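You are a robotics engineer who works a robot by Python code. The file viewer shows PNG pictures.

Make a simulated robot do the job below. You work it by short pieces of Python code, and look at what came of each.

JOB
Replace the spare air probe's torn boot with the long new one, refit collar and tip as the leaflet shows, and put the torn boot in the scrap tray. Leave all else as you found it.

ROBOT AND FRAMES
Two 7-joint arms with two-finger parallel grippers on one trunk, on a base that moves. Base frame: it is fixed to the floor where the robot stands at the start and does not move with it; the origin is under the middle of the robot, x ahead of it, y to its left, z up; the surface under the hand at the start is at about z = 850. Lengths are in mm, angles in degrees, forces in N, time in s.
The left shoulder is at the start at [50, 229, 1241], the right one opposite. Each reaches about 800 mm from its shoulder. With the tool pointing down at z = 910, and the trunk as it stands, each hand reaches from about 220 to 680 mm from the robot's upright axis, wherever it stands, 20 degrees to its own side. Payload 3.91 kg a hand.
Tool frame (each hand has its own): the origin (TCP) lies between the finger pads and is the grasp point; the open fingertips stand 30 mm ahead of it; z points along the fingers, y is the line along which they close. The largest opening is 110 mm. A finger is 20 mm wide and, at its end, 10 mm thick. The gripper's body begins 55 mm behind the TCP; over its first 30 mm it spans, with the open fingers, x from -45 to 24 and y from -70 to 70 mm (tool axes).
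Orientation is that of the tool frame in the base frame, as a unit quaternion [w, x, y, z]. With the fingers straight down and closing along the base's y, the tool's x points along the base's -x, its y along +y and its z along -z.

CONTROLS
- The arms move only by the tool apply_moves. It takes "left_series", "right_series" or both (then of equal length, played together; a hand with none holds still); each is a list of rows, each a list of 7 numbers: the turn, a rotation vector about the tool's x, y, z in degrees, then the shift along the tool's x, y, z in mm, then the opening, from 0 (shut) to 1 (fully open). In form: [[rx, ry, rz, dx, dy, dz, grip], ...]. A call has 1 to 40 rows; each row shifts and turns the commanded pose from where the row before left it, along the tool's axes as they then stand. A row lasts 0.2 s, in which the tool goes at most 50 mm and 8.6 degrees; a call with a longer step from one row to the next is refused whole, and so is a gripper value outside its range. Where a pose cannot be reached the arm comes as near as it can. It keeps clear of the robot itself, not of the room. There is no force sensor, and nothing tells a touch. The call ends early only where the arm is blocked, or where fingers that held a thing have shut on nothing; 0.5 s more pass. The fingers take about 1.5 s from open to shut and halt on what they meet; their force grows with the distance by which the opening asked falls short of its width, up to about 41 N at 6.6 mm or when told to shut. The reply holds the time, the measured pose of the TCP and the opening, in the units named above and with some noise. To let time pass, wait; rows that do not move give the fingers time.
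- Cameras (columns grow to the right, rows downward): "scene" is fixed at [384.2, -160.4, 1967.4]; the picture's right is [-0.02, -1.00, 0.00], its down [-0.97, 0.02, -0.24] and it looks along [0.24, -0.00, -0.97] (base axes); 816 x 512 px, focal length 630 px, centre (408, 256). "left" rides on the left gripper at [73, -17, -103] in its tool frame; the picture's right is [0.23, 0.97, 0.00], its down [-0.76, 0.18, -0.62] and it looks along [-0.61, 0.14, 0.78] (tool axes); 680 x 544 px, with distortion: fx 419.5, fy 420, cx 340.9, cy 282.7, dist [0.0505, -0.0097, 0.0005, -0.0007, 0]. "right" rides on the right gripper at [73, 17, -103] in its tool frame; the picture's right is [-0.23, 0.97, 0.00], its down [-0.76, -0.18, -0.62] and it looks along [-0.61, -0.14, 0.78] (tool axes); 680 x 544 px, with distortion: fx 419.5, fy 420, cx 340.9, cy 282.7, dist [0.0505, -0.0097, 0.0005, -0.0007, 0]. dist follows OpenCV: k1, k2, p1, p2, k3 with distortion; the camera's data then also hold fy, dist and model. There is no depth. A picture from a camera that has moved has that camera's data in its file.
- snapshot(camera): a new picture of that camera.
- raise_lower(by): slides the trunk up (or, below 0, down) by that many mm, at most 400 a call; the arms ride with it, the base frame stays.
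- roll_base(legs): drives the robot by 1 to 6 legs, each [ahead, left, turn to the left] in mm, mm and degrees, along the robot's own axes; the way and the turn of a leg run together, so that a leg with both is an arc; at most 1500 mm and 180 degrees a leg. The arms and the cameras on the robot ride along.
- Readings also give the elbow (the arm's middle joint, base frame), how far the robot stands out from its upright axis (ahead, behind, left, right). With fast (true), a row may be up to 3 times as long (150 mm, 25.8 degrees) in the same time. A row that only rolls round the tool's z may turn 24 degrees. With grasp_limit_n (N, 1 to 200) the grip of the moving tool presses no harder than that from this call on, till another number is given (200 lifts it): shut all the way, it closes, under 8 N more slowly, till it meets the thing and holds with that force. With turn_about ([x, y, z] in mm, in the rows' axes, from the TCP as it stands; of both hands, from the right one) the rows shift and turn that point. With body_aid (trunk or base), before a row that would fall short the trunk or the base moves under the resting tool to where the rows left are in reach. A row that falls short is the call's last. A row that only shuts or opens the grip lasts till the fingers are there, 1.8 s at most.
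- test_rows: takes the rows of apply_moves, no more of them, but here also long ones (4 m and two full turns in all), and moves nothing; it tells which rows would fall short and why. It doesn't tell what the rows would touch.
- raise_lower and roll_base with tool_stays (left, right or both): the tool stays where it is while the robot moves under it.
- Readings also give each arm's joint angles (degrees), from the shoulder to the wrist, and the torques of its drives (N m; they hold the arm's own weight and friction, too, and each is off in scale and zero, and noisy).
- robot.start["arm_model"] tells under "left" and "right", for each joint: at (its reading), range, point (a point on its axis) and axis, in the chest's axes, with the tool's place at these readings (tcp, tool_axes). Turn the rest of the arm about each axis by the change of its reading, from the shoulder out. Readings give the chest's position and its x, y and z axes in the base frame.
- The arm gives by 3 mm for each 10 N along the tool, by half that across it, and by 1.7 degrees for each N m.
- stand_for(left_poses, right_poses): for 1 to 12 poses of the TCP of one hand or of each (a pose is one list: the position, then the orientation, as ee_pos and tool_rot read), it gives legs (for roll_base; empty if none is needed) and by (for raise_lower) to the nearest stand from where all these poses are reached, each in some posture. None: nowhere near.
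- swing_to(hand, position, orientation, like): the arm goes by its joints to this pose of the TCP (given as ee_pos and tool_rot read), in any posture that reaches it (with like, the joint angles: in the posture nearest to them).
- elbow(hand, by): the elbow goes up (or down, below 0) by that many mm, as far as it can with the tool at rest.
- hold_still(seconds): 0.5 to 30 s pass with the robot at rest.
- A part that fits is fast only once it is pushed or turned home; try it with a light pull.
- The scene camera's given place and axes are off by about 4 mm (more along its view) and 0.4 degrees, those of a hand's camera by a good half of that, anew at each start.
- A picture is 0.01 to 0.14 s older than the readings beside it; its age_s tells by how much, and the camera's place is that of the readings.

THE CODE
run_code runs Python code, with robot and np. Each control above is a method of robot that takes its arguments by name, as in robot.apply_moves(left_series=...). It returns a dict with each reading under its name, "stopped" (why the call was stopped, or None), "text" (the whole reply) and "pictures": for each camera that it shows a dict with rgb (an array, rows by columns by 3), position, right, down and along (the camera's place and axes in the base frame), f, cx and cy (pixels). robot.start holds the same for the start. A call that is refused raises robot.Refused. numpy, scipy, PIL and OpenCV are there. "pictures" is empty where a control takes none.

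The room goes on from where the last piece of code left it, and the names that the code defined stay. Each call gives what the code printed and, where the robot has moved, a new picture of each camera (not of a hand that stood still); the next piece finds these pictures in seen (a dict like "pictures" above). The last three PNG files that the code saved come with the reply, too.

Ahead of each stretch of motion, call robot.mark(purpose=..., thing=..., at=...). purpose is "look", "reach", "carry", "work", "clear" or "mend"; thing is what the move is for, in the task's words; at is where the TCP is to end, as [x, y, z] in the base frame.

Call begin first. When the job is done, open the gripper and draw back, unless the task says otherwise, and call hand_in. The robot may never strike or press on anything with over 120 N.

Request:
begin()

```text
The code runs in /workdir/runs/start0.
time_s: 0.0
left_ee_pos: [328.8, 125.2, 1158.0]
left_tool_rot: [0.0, 0.0, 1.0, -0.001]
left_gripper_width: 110.1
left_joint angles: [104.5, 41.3, -83.0, 125.0, 108.5, -97.1, 85.5]
left_joint torques: [10.31, -1.35, 5.21, -1.91, 0.0, 0.04, 0.02]
left_elbow: [285.5, 419.2, 1305.9]
right_ee_pos: [387.9, -149.5, 1172.6]
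right_tool_rot: [0.0, 0.0, 1.0, 0.0]
right_gripper_width: 110.1
right_joint angles: [90.9, 40.2, -67.5, 113.4, -79.7, 110.8, -104.7]
right_joint torques: [13.4, 0.16, 4.47, -1.28, -0.02, 0.19, 0.09]
right_elbow: [299.3, -414.1, 1251.5]
trunk travel left (down, up): [-461.0, 42.0]
robot x, y, heading: [-3.6, -1.4, 0.1]
stands out: [434.0, 295.0, 480.0, 482.0]
chest position: [0.4, -0.3, 1242.5]
chest axes: [[1.0, 0.0, 0.0], [0.0, 1.0, 0.0], [0.0, 0.0, 1.0]]
at 0 s; pictures: scene, right, left
```

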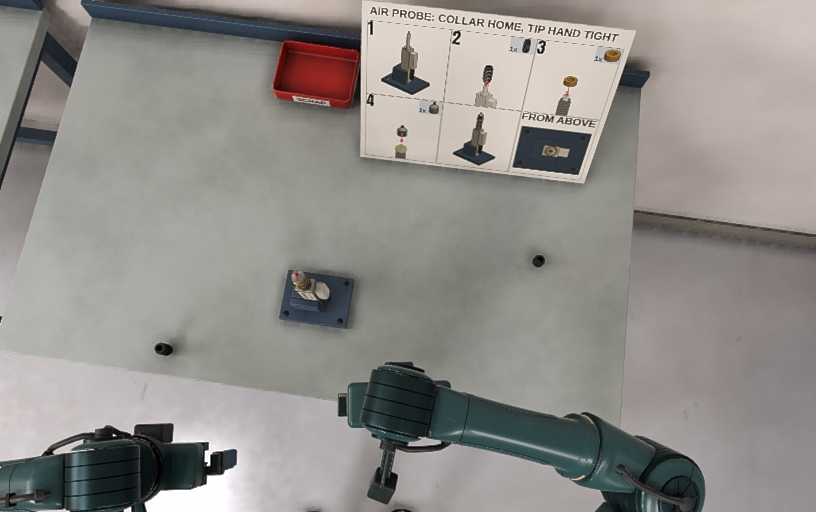

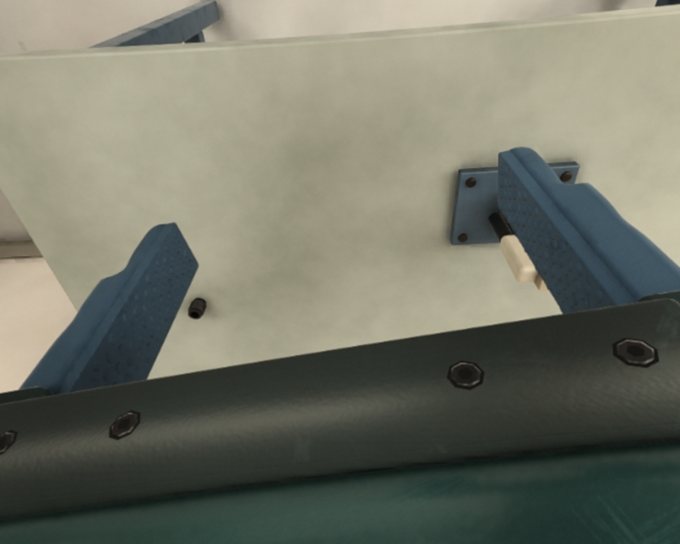

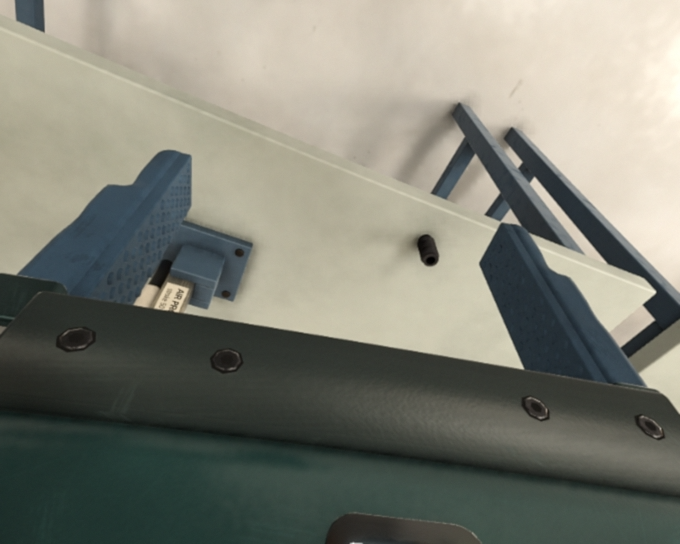

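```python
from PIL import Image
import cv2, os
print(robot.start.keys())
P=robot.start['pictures']
for k,v in P.items():
    print(k,{a:b for a,b in v.items() if a!='rgb'})
def crop(img,box,s,name):
    im=Image.fromarray(img).crop(box); im=im.resize((im.width*s,im.height*s),Image.LANCZOS); im.save(name)
sc=P['scene']['rgb']
crop(sc,(350,0,650,190),5,'a.png')
crop(sc,(260,250,380,340),10,'b.png')
print(robot.start['arm_model'])
print([m for m in dir(robot) if not m.startswith('_')])
```

```text
dict_keys(['stopped', 'text', 'time_s', 'left_ee_pos', 'left_tool_rot', 'left_gripper_width', 'left_joint angles', 'left_joint torques', 'left_elbow', 'right_ee_pos', 'right_tool_rot', 'right_gripper_width', 'right_joint angles', 'right_joint torques', 'right_elbow', 'trunk travel left (down, up)', 'robot x, y, heading', 'stands out', 'chest position', 'chest axes', 'pictures', 'arm_model'])
scene {'position': array([ 384.2, -160.4, 1967.4]), 'right': array([-0.0198, -0.9998,  0.    ]), 'down': array([-0.9715,  0.0193, -0.2362]), 'along': array([ 0.2362, -0.0047, -0.9717]), 'f': 630.4, 'cx': 408.0, 'cy': 256.0, 'age_s': 0.041}
right {'position': array([ 316.2, -132.7, 1273.7]), 'right': array([2.289e-01, 9.735e-01, 1.000e-04]), 'down': array([ 0.7616, -0.1791,  0.6228]), 'along': array([ 0.6063, -0.1425, -0.7823]), 'f': 419.5, 'cx': 340.9, 'cy': 282.7, 'fy': 420.0, 'dist': array([ 0.0505, -0.0097,  0.0005, -0.0007,  0.    ]), 'model': 'radial', 'age_s': 0.051}
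left {'position': array([ 256.7,  108.4, 1261.7]), 'right': array([-2.276e-01,  9.738e-01,  7.000e-04]), 'down': array([0.7613, 0.1775, 0.6236]), 'along': array([ 0.6072,  0.1424, -0.7817]), 'f': 419.5, 'cx': 340.9, 'cy': 282.7, 'fy': 420.0, 'dist': array([ 0.0505, -0.0097,  0.0005, -0.0007,  0.    ]), 'model': 'radial', 'age_s': 0.042}
{'left': {'at': [104.45, 41.34, -83.03, 125.0, 108.53, -97.08, 85.47], 'range': [[-66.0, 170.0], [-23.0, 147.0], [-147.0, 147.0], [2.0, 144.0], [-164.0, 164.0], [-115.0, 115.0], [-172.0, 172.0]], 'point': [[50.0, 164.6, 0.0], [50.0, 229.0, 0.0], [117.6, 290.4, 17.4], [287.5, 418.9, 63.7], [313.8, 326.2, 81.8], [329.8, 124.4, 106.9], [329.8, 124.4, 51.9]], 'axis': [[0.0, -1.0, 0.0], [-0.2495, 0.0, 0.9684], [-0.727, -0.6606, -0.1873], [0.3254, -0.0911, -0.9412], [-0.0784, 0.9893, -0.1229], [-0.9969, -0.0789, 0.0008], [0.0008, -0.0003, 1.0]], 'slides': [False, False, False, False, False, False, False], 'tcp': [329.7, 124.4, -83.1], 'tool_axes': [[-1.0, 0.0, 0.0008], [0.0, 1.0, 0.0003], [-0.0008, 0.0003, -1.0]]}, 'right': {'at': [90.89, 40.17, -67.5, 113.39, -79.71, 110.77, -104.7], 'range': [[-66.0, 170.0], [-23.0, 147.0], [-147.0, 147.0], [2.0, 144.0], [-164.0, 164.0], [-115.0, 115.0], [-172.0, 172.0]], 'point': [[50.0, -164.6, 0.0], [50.0, -229.0, 0.0], [121.1, -289.0, 1.1], [298.6, -414.9, 11.5], [340.2, -334.3, 48.9], [388.8, -149.9, 121.4], [388.8, -149.9, 66.4]], 'axis': [[0.0, -1.0, 0.0], [0.0156, 0.0, -0.9999], [0.764, -0.6451, 0.0119], [-0.2613, -0.2924, 0.9199], [0.2381, 0.904, 0.355], [-0.9671, 0.2545, 0.0005], [-0.0004, 0.0005, -1.0]], 'slides': [False, False, False, False, False, False, False], 'tcp': [388.7, -149.8, -68.6], 'tool_axes': [[-1.0, 0.0008, 0.0004], [0.0008, 1.0, 0.0005], [-0.0004, 0.0005, -1.0]]}}
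['Refused', 'start']
at 0 s; pictures: a.png, b.png
```

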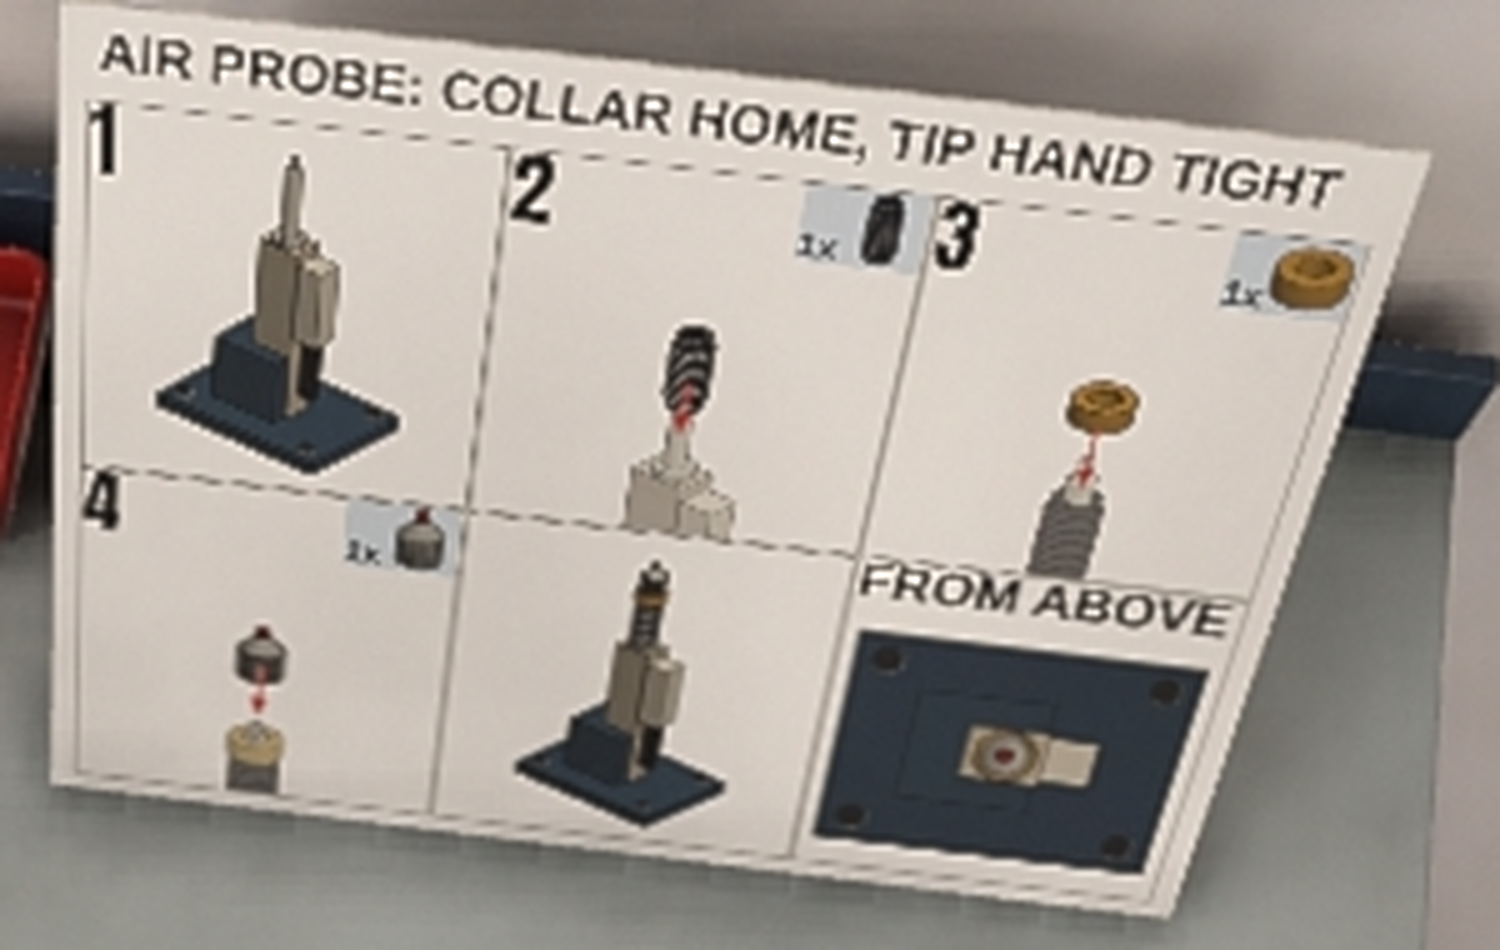

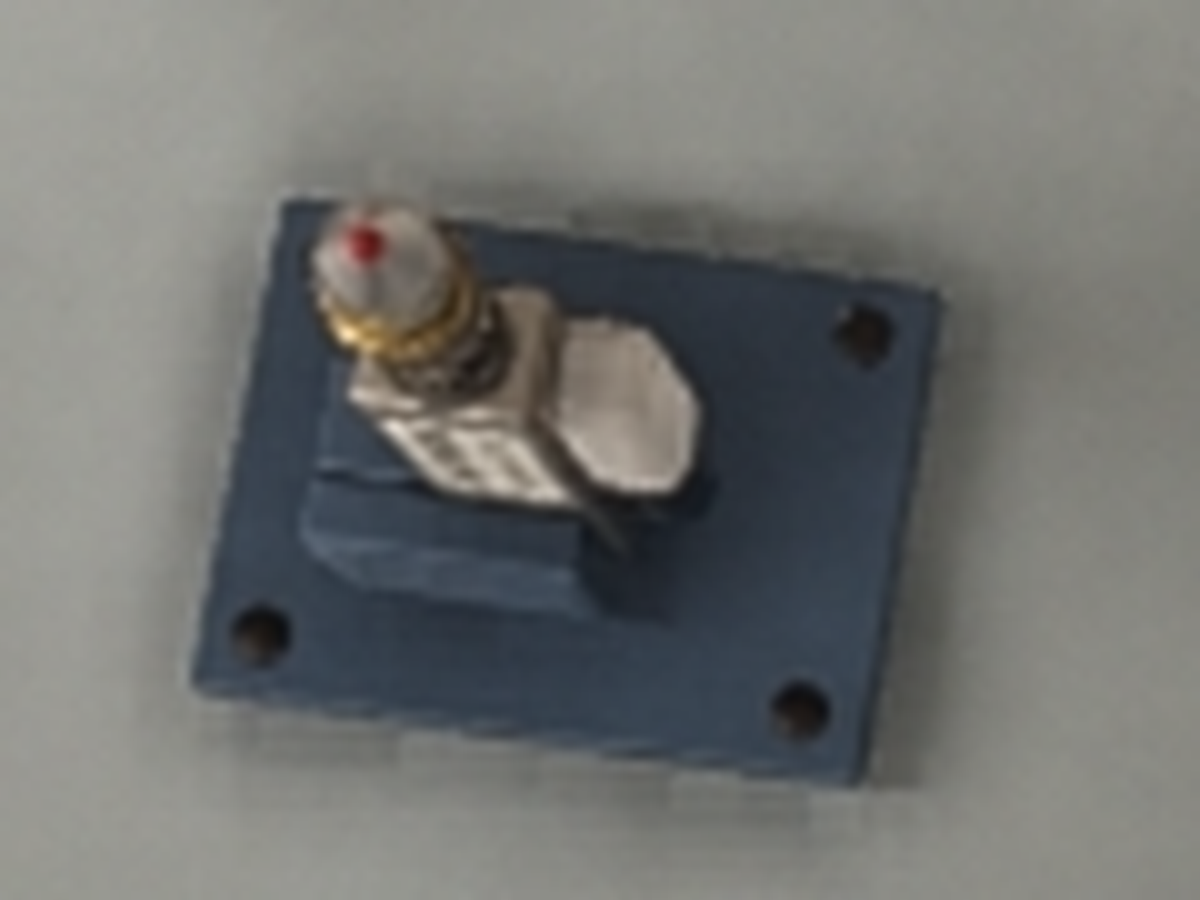

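```python
from scipy.spatial.transform import Rotation as Rot
def ray(c,u,v):
    if 'dist' in c:
        K=np.array([[c['f'],0,c['cx']],[0,c['fy'],c['cy']],[0,0,1.]])
        x,y=cv2.undistortPoints(np.array([[[u,v]]],float),K,np.array(c['dist'],float))[0,0]
    else: x,y=(u-c['cx'])/c['f'],(v-c['cy'])/c['f']
    d=c['along']+x*c['right']+y*c['down']
    return np.array(c['position'],float),d/np.linalg.norm(d)
def onz(c,u,v,z):
    o,d=ray(c,u,v); return o+d*(z-o[2])/d[2]
def proj(c,p):
    q=np.array(p,float)-c['position']
    q=np.array([q@c['right'],q@c['down'],q@c['along']])
    if 'dist' in c:
        K=np.array([[c['f'],0,c['cx']],[0,c['fy'],c['cy']],[0,0,1.]])
        return cv2.projectPoints(q[None],np.zeros(3),np.zeros(3),K,np.array(c['dist'],float))[0][0,0]
    return np.array([c['cx']+c['f']*q[0]/q[2],c['cy']+c['f']*q[1]/q[2]])
def tri(obs):
    A=np.zeros((3,3));b=np.zeros(3)
    R=[ray(*o) for o in obs]
    for o,d in R:
        M=np.eye(3)-np.outer(d,d);A+=M;b+=M@o
    p=np.linalg.solve(A,b)
    return p.round(1),[round(float(np.linalg.norm(np.cross(p-o,d))),1) for o,d in R]
def mosaic(items,name):
    ims=[]
    for img,box,s in items:
        im=Image.fromarray(img).crop(box); ims.append(im.resize((im.width*s,im.height*s),Image.BICUBIC))
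    W=sum(i.width for i in ims);H=max(i.height for i in ims)
    o=Image.new('RGB',(W,H));x=0
    for i in ims:o.paste(i,(x,0));x+=i.width
    o.save(name)
def avg(cam,n=6):
    fs=[robot.snapshot(camera=cam)['pictures'][cam] for i in range(n)]
    c=dict(fs[-1]); c['rgb']=np.mean([f['rgb'].astype(float) for f in fs],0).round().astype(np.uint8)
    for k in ['position','right','down','along']: c[k]=np.mean([f[k] for f in fs],0)
    return c
S0=avg('scene');L0=avg('left');R0=avg('right')
mosaic([(S0['rgb'],(143,329,183,369),10),(S0['rgb'],(518,241,558,281),10),(L0['rgb'],(408,230,448,270),10),(R0['rgb'],(178,288,218,328),10)],'a.png')
mosaic([(L0['rgb'],(120,210,270,330),6),(R0['rgb'],(440,150,590,300),5)],'b.png')
crop(S0['rgb'],(260,250,380,340),10,'c.png')
```

```text
at 0 s; pictures: a.png, b.png, c.png
```

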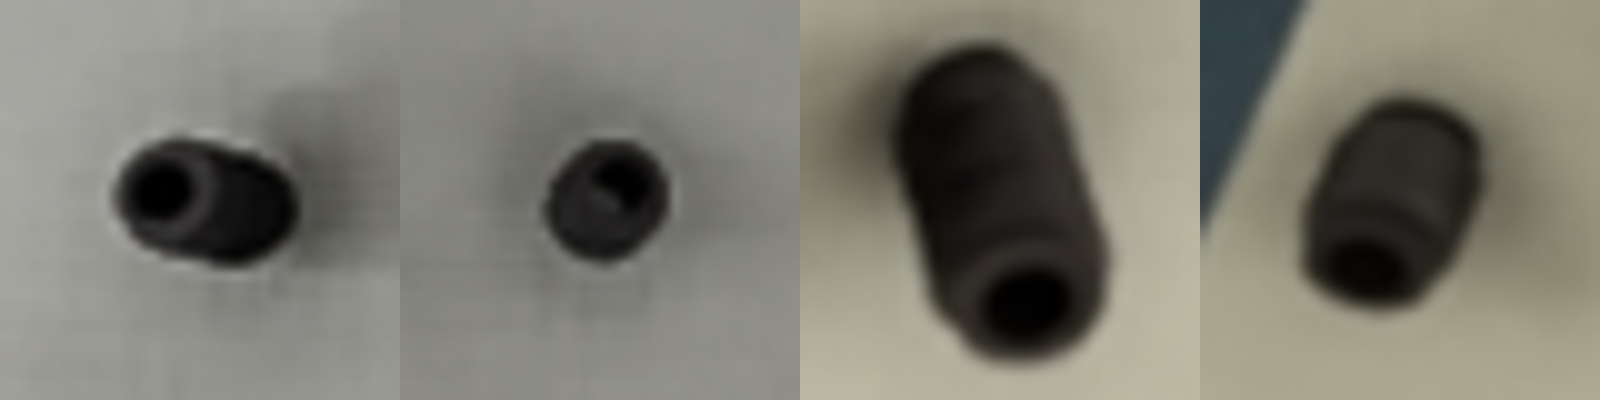

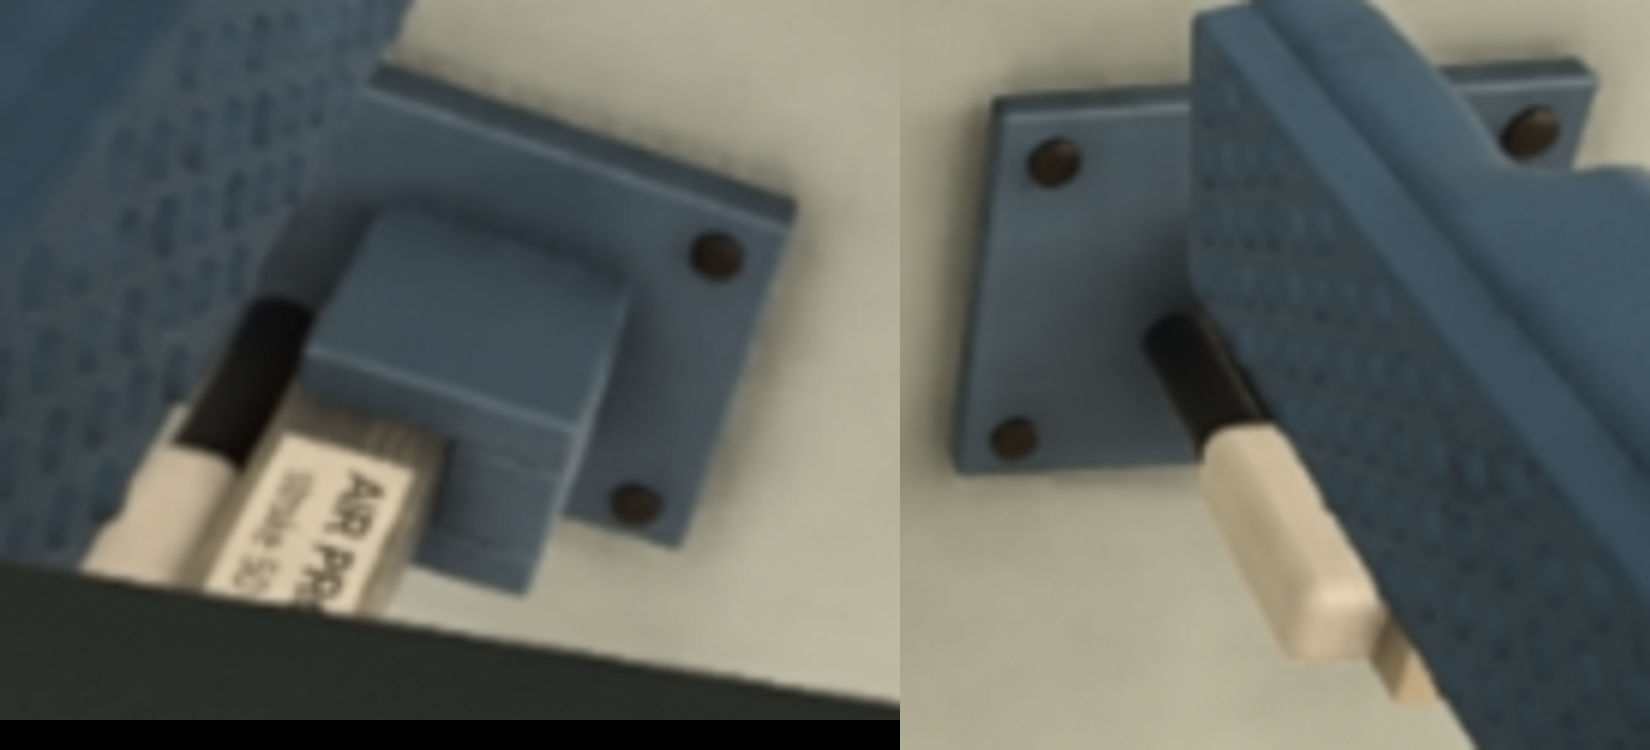

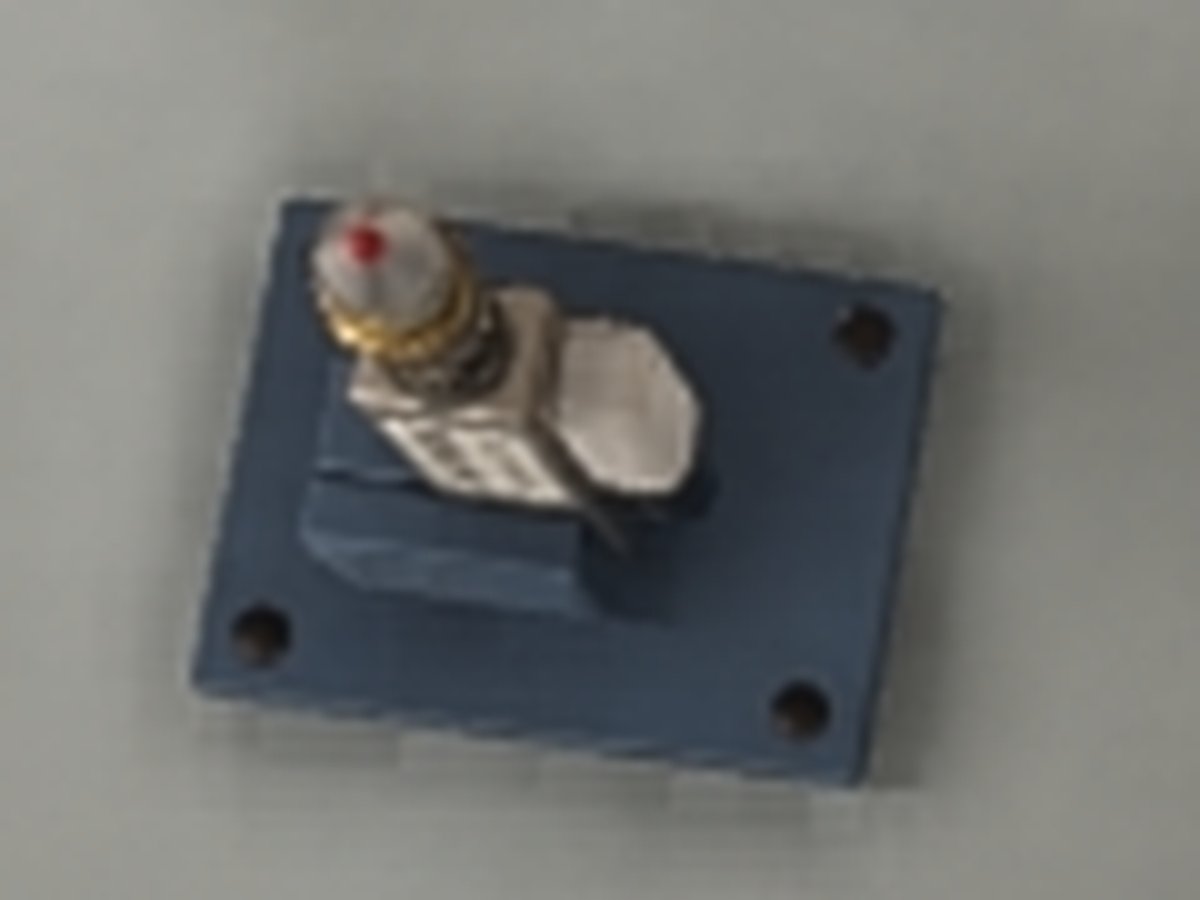

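```python
print('NL',tri([(S0,286.2,313.6),(L0,239.3,252.8),(R0,566.2,176.4)]), tri([(L0,239.3,252.8),(R0,566.2,176.4)]))
print('NR',tri([(S0,340.1,321.1),(R0,470.8,182.6)]))
print('FR',tri([(S0,346.5,283.3),(R0,462.8,237.8)]))
print('FL',onz(L0,225.7,294.2,860))
print('long top',tri([(S0,159.2,348.2),(L0,430.6,260.2)]))
print('short top',tri([(S0,540.3,259.4),(R0,194.5,314.6)]))
print('long bottom',onz(L0,425.3,242,850),onz(S0,166.6,349.8,850))
for z in (980,1000,1020,1040): print(z,onz(S0,296.5,274.2,z))
for uv in [(284,41),(360,51),(352,107),(273,96)]: print('tray',onz(S0,*uv,880).round(), onz(S0,*uv,850).round())
for uv in [(0,349),(340,402),(621,415),(640,90),(90,20),(361,156),(583,183)]: print('table',onz(S0,*uv,850).round())
crop(S0['rgb'],(365,15,630,185),6,'a.png')
crop(S0['rgb'],(260,25,380,120),8,'b.png')
```

```text
NL (array([555.5,  54.4, 854.5]), [2.4, 2.3, 1.1]) (array([559.2,  56. , 850.2]), [0.3, 0.3])
NR (array([537.9, -43.6, 858.5]), [0.1, 0.1])
FR (array([605.7, -54.9, 858.2]), [0.3, 0.3])
FL [619.14409496  45.89375759 860.        ]
long top (array([493.4, 262.5, 888.7]), [1.8, 1.8])
short top (array([ 639.6, -403.9,  867.8]), [1.4, 1.4])
long bottom [495.27606699 265.26665815 850.        ] [494.32384215 262.46453329 850.        ]
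980 [597.77523166  13.86097542 980.        ]
1000 [ 593.44921927   10.33128177 1000.        ]
1020 [ 589.12320688    6.80158812 1020.        ]
1040 [ 584.79719449    3.27189448 1040.        ]
tray [1081.   66.  880.] [1101.   72.  850.]
tray [1057.  -81.  880.] [1075.  -79.  850.]
tray [939. -66. 880.] [955. -63. 850.]
tray [965.  84. 880.] [981.  90. 850.]
table [502. 556. 850.]
table [399. -43. 850.]
table [ 367. -526.  850.]
table [ 980. -624.  850.]
table [1156.  463.  850.]
table [853. -81. 850.]
table [ 790. -497.  850.]
at 0 s; pictures: a.png, b.png
```

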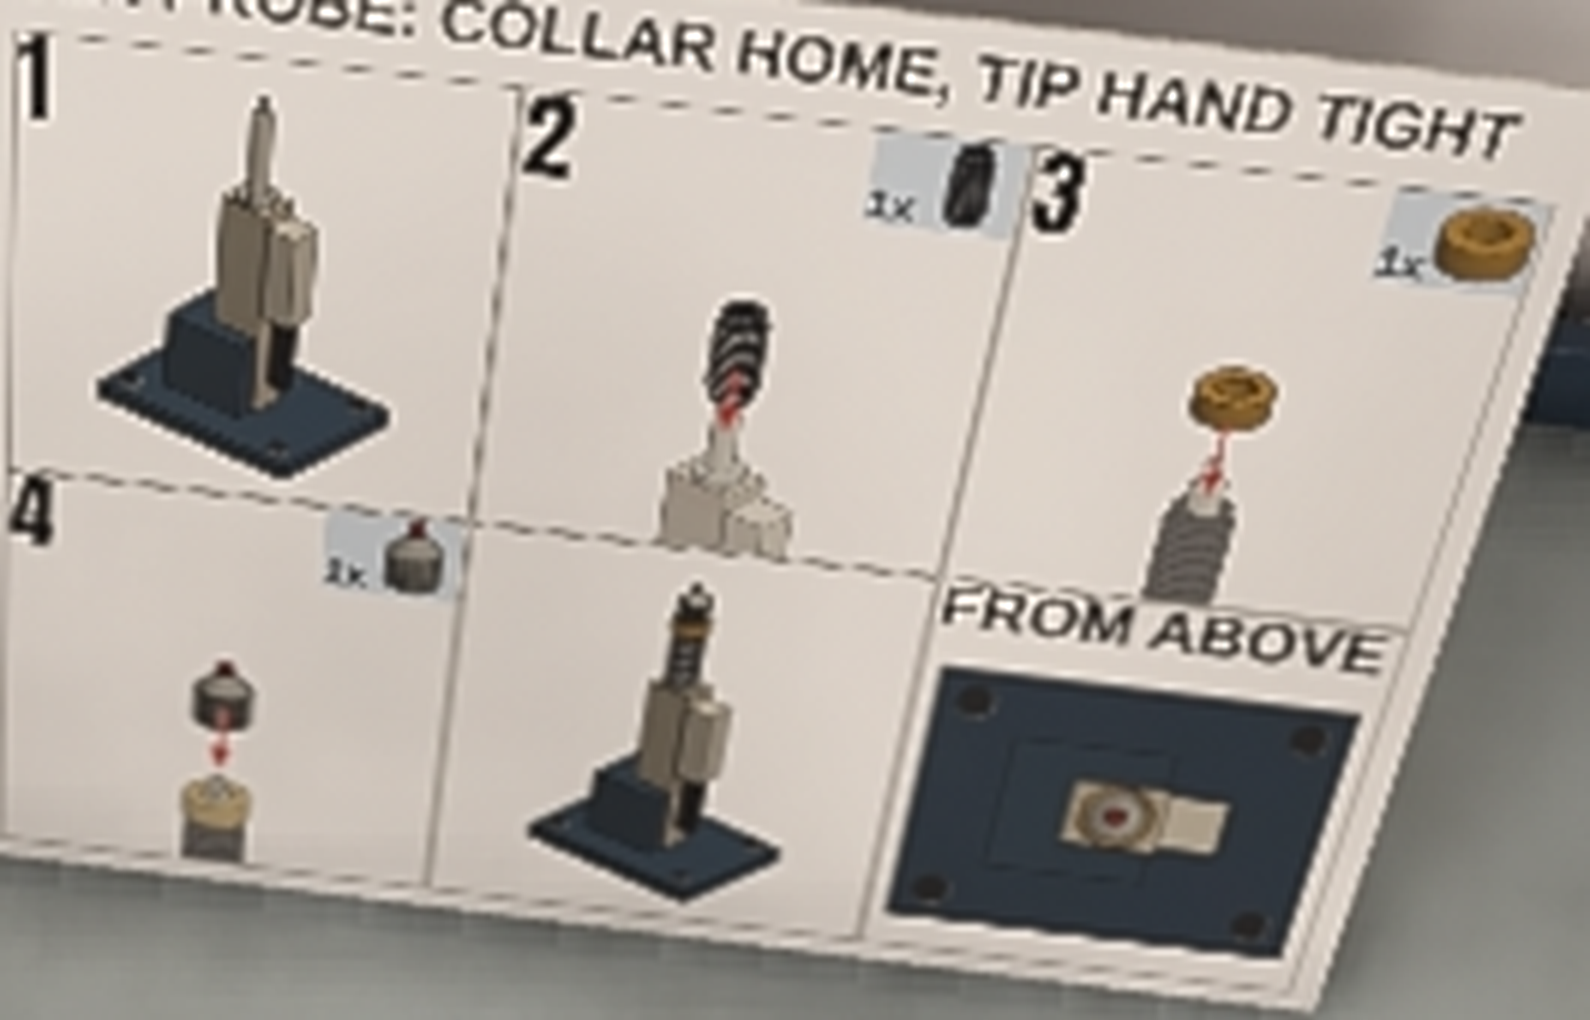

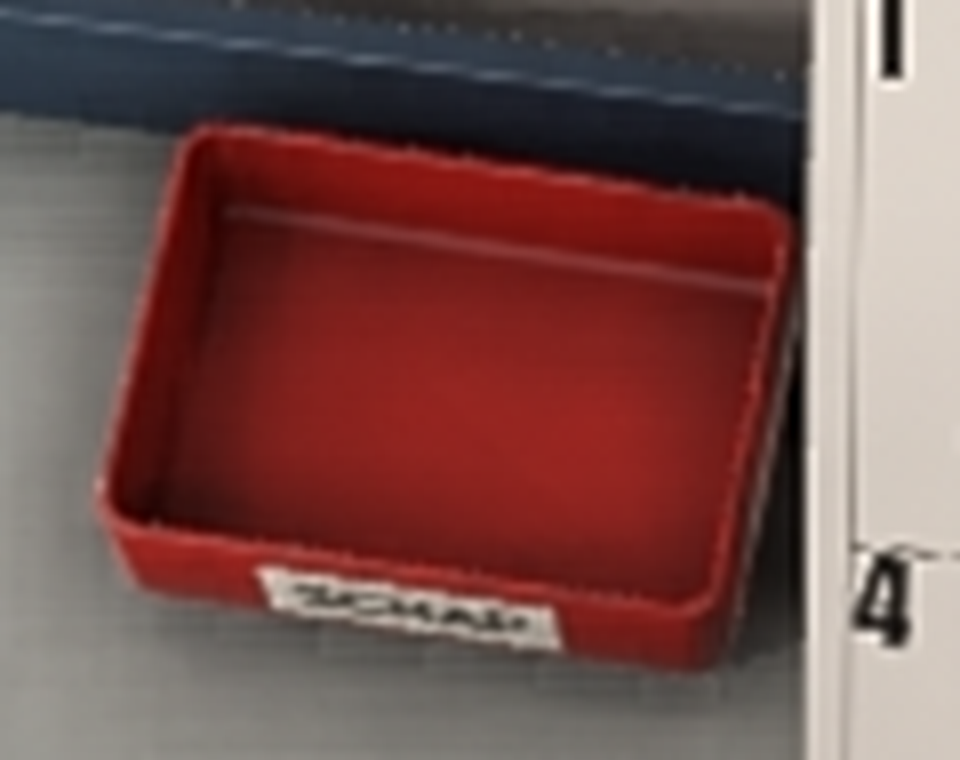

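```python
from scipy.spatial.transform import Slerp
def q2R(q): return Rot.from_quat([q[1],q[2],q[3],q[0]])
def R2q(R):
    x,y,z,w=R.as_quat(); return [w,x,y,z]
RD=q2R([0,0,1,0])
def down(roll=0,pitch=0): # roll: clockwise from above
    return RD*Rot.from_rotvec([0,0,np.radians(roll)])*Rot.from_rotvec([0,np.radians(pitch),0])
cmd={h:dict(p=np.array(robot.start[h+'_ee_pos'],float),R=q2R(robot.start[h+'_tool_rot']),g=1.0) for h in('left','right')}
def rows_from(h,poses):
    p,R=cmd[h]['p'],cmd[h]['R'];rows=[]
    for p2,R2,g in poses:
        rows.append([*map(float,np.degrees((R.inv()*R2).as_rotvec())),*map(float,R.inv().apply(np.array(p2,float)-p)),float(g)])
        p,R=np.array(p2,float),R2
    return rows
def show(r,hs=('left','right')):
    print('t',r['time_s'],'stopped',r['stopped'])
    for h in hs:
        e=np.degrees((cmd[h]['R'].inv()*q2R(r[h+'_tool_rot'])).as_rotvec())
        print(h,r[h+'_ee_pos'],'cmd',cmd[h]['p'].round(1),'roterr',e.round(2),'w',r[h+'_gripper_width'],'\n  q',r[h+'_joint angles'],'\n  tau',r[h+'_joint torques'])
LOG=[]
def play(left=None,right=None,**kw):
    a={}
    n=max(len(left or []),len(right or []))
    for h,ps in(('left',left),('right',right)):
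        if ps:
            ps=list(ps)+[ps[-1]]*(n-len(ps)); a[h+'_series']=rows_from(h,ps)
    r=robot.apply_moves(**a,**kw)
    for h,ps in(('left',left),('right',right)):
        if ps: cmd[h].update(p=np.array(ps[-1][0],float),R=ps[-1][1],g=ps[-1][2])
    show(r,[h for h,ps in(('left',left),('right',right)) if ps]); LOG.append(r)
    if r['stopped'] or 'short' in r['text']: print(r['text'])
    return r
def seg(p0,p1,r0,r1,g0,g1,n):
    p0=np.array(p0,float);p1=np.array(p1,float)
    return [(p0+(p1-p0)*t,down(r0+(r1-r0)*t),g0+(g1-g0)*t) for t in np.arange(1,n+1)/n]
ps=seg(cmd['right']['p'],[580,0,1150],0,110,1,.6,6)+seg([580,0,1150],[580,0,1105],110,290,.6,.5,6)+seg([580,0,1105],[580,0,1070],290,320,.5,.5,6)
print(robot.test_rows(right_series=rows_from('right',ps))['text'])
ps=seg(cmd['right']['p'],[580,0,1120],0,0,1,.6,6)+seg([580,0,1120],[580,0,1070],0,-60,.6,.5,12)
print(robot.test_rows(right_series=rows_from('right',ps))['text'])
ps=seg(cmd['left']['p'],[580,0,1130],0,0,1,.6,6)+seg([580,0,1130],[580,0,1030],0,0,.6,.5,4)+seg([580,0,1030],[494,263,885],0,0,.6,.5,4)
print(robot.test_rows(left_series=rows_from('left',ps))['text'])
for pit in (0,-30,-45,-60):
    print(pit,down(0,pit).apply([0,0,1]).round(2),robot.stand_for(left_poses=[[990,20,920,*R2q(down(0,pit))]])['text'])
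print(robot.snapshot(camera='right')['text'])
```

```text
every row is in reach
right hand would fall short: row 15, 16, 17, 18 (row 15: joint 7 at its end (1 is at the shoulder); short by 4.0 mm and 5.0 degrees; another posture of the arm reaches the last pose; with body_aid the robot looks for a place from which the rows are in reach)
every row is in reach
0 [ 0.  0. -1.] legs: [[225.0, 150.0, 0.0], [0.0, 0.0, -90.0]]
by: -100.0
-30 [ 0.5   0.   -0.87] legs: [[225.0, 150.0, 0.0], [0.0, 0.0, -90.0]]
by: 0.0
-45 [ 0.71  0.   -0.71] legs: [[225.0, 0.0, 0.0], [0.0, 0.0, -30.0]]
by: -200.0
-60 [ 0.87  0.   -0.5 ] legs: [[225.0, 0.0, 0.0], [0.0, 0.0, -30.0]]
by: -100.0
taken
at 0 s; pictures: scene
```

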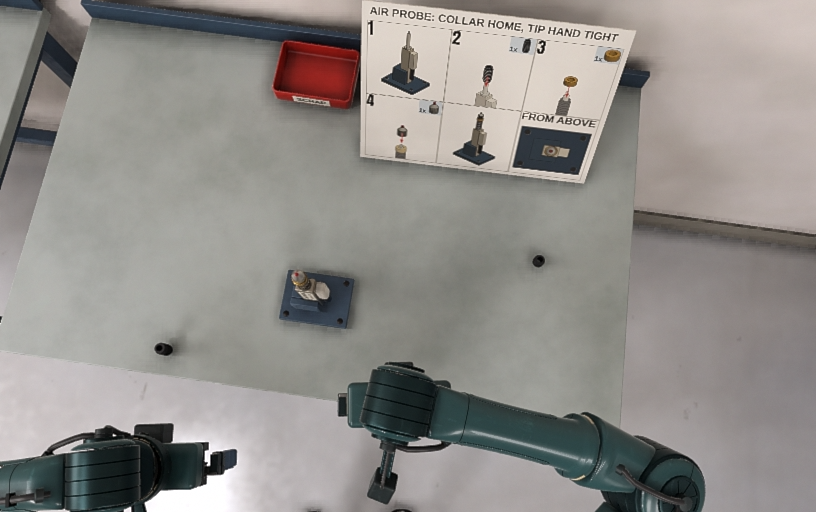

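```python
robot.mark(purpose='reach',thing='tip',at=[580,0,1072])
r=play(right=seg(cmd['right']['p'],[570,-8,1140],0,100,1,.6,12))
R1=avg('right',4)
u,v=proj(R1,[580,0,1030]);print(u,v)
crop(R1['rgb'],(int(u)-80,int(v)-90,int(u)+80,int(v)+70),6,'a.png')
```

```text
t 2.9 stopped None
right [570.2, -8.8, 1140.4] cmd [ 570.   -8. 1140.] roterr [ 0.24 -0.1   0.07] w 66.2 
  q [99.4, 1.0, -89.1, 48.1, -83.6, 97.2, -32.4] 
  tau [18.25, 0.49, 3.75, -1.01, 0.06, 0.25, 0.05]
351.9757664622027 110.26071761527015
at 3 s; pictures: scene, right, a.png
```

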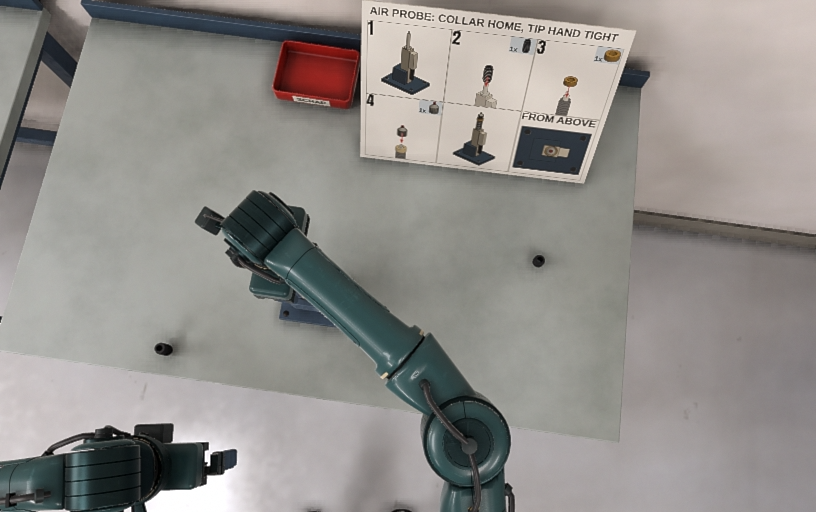

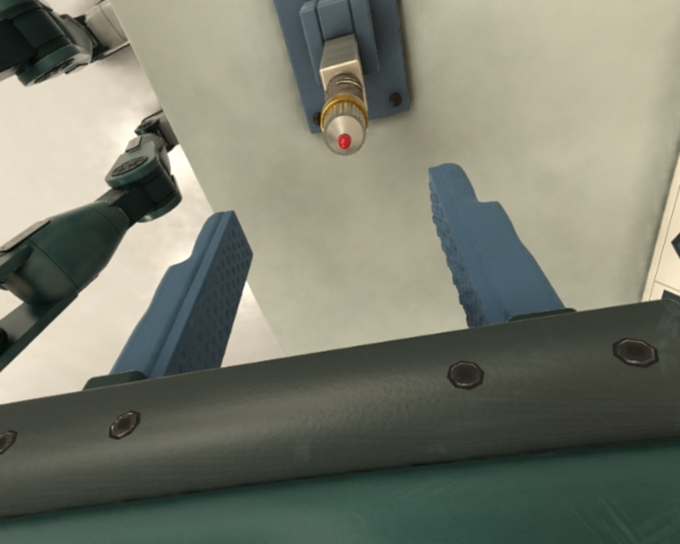

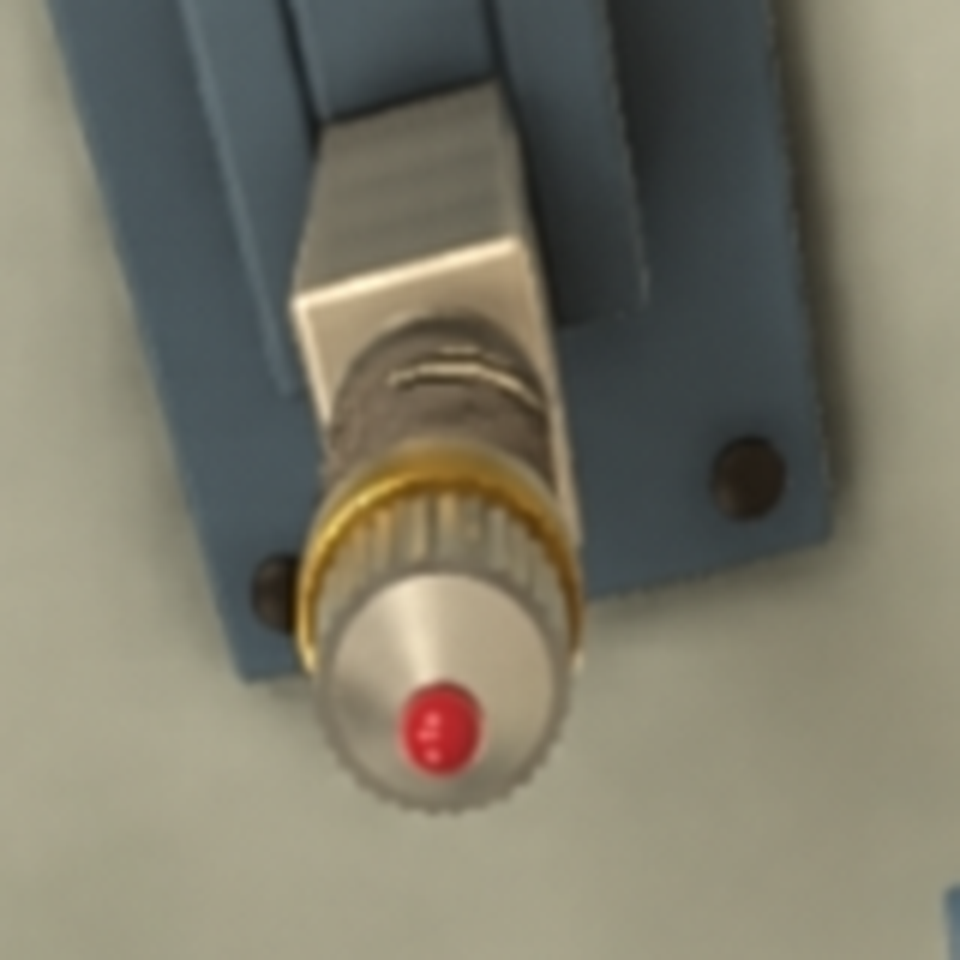

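```python
def ball(c,guess,rad=25):
    u,v=proj(c,guess);im=c['rgb'].astype(float)
    x0,y0=max(int(u)-rad,0),max(int(v)-rad,0)
    w=im[y0:y0+2*rad,x0:x0+2*rad]
    m=((w[...,0]>1.9*w[...,1])&(w[...,0]>1.6*w[...,2])&(w[...,0]>60)).astype(np.uint8)
    cs,_=cv2.findContours(m,cv2.RETR_EXTERNAL,cv2.CHAIN_APPROX_NONE)
    hh=cv2.convexHull(max(cs,key=cv2.contourArea));M=cv2.moments(hh)
    return x0+M['m10']/M['m00'],y0+M['m01']/M['m00']
b1=ball(R1,[580,0,1058]);print(b1,tri([(R1,*b1),(S0,296.5,274.2)]))
r=play(right=seg(cmd['right']['p'],[579,0,1120],100,195,.6,.5,12))
R2=avg('right',6)
b2=ball(R2,[580,0,1058]);print(b2,tri([(R1,*b1),(R2,*b2)]))
def zoom(c,p,name='a.png',r=80,s=6):
    u,v=proj(c,p);box=(int(u)-r,int(v)-r,int(u)+r,int(v)+r);print('box',box,s)
    crop(c['rgb'],box,s,name)
zoom(R2,[580,0,1035])
```

```text
(343.98358585858585, 141.0669191919192) (array([ 5.7730e+02, -6.0000e-01,  1.0676e+03]), [1.8, 1.8])
t 6.2 stopped None
right [580.4, 0.4, 1119.8] cmd [ 579.    0. 1120.] roterr [0.01 0.11 0.17] w 53.9 
  q [98.2, -1.7, -92.0, 43.7, -82.8, 94.3, 60.8] 
  tau [18.1, 1.19, 3.14, -0.93, -0.07, 0.13, 0.08]
(340.3059701492537, 187.27487562189054) (array([5.7770e+02, 4.0000e-01, 1.0629e+03]), [2.8, 2.8])
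box (263, 79, 423, 239) 6
at 6 s; pictures: scene, right, a.png
```

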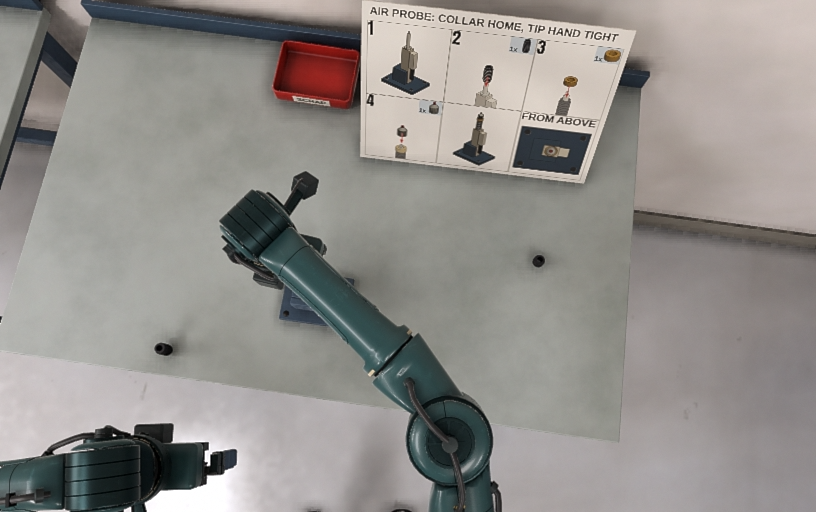

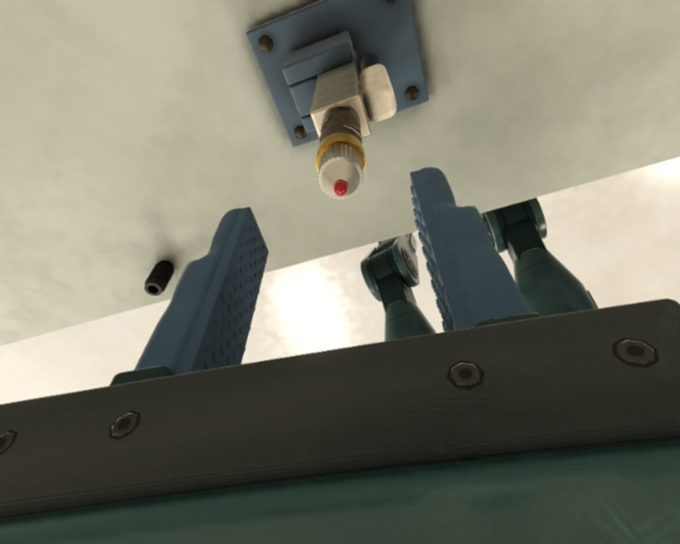

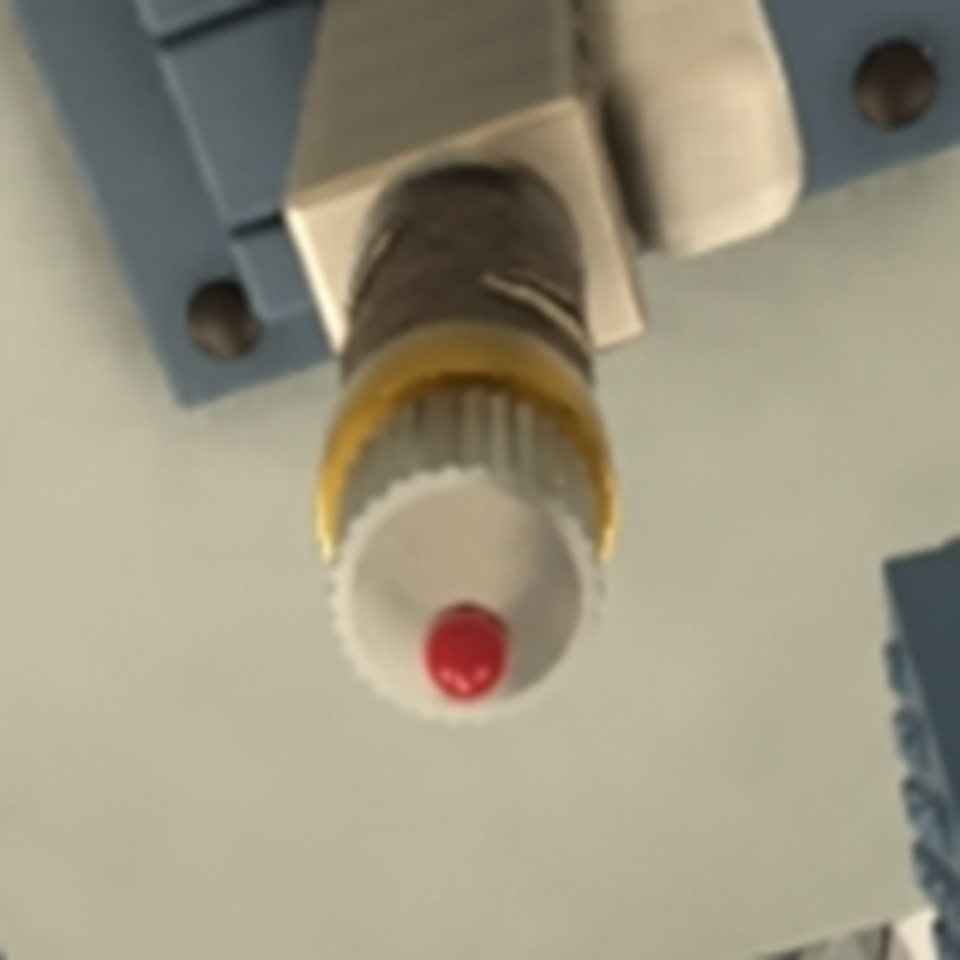

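```python
r=play(right=seg(cmd['right']['p'],[578,0,1098],195,290,.5,.4,12))
R3=avg('right',8)
b3=ball(R3,[579,0,1060]);print(b3,tri([(R1,*b1),(R2,*b2),(R3,*b3)]))
zoom(R3,[580,0,1035])
for i in range(4):
    s=robot.snapshot(camera='right');print(s.keys(),s['pictures']['right']['position'],s['pictures']['right']['along'])
```

```text
t 9.0 stopped None
right [578.1, -1.4, 1097.7] cmd [ 578.    0. 1098.] roterr [0.03 0.16 0.11] w 44.9 
  q [97.1, -0.9, -95.0, 45.9, -81.5, 91.4, 156.7] 
  tau [18.39, 0.83, 3.32, -1.76, -0.03, 0.21, 0.07]
(334.05434782608694, 209.00090579710144) (array([ 5.7890e+02, -3.0000e-01,  1.0642e+03]), [3.5, 2.4, 2.0])
box (257, 97, 417, 257) 6
dict_keys(['stopped', 'text', 'taken', 'pictures']) [ 537.1  -62.4 1201.5] [ 0.3428  0.5188 -0.7831]
dict_keys(['stopped', 'text', 'taken', 'pictures']) [ 537.1  -62.4 1201.5] [ 0.3428  0.5188 -0.7831]
dict_keys(['stopped', 'text', 'taken', 'pictures']) [ 537.1  -62.4 1201.5] [ 0.3428  0.5188 -0.7831]
dict_keys(['stopped', 'text', 'taken', 'pictures']) [ 537.1  -62.4 1201.5] [ 0.3428  0.5188 -0.7831]
at 9 s; pictures: scene, right, a.png
```

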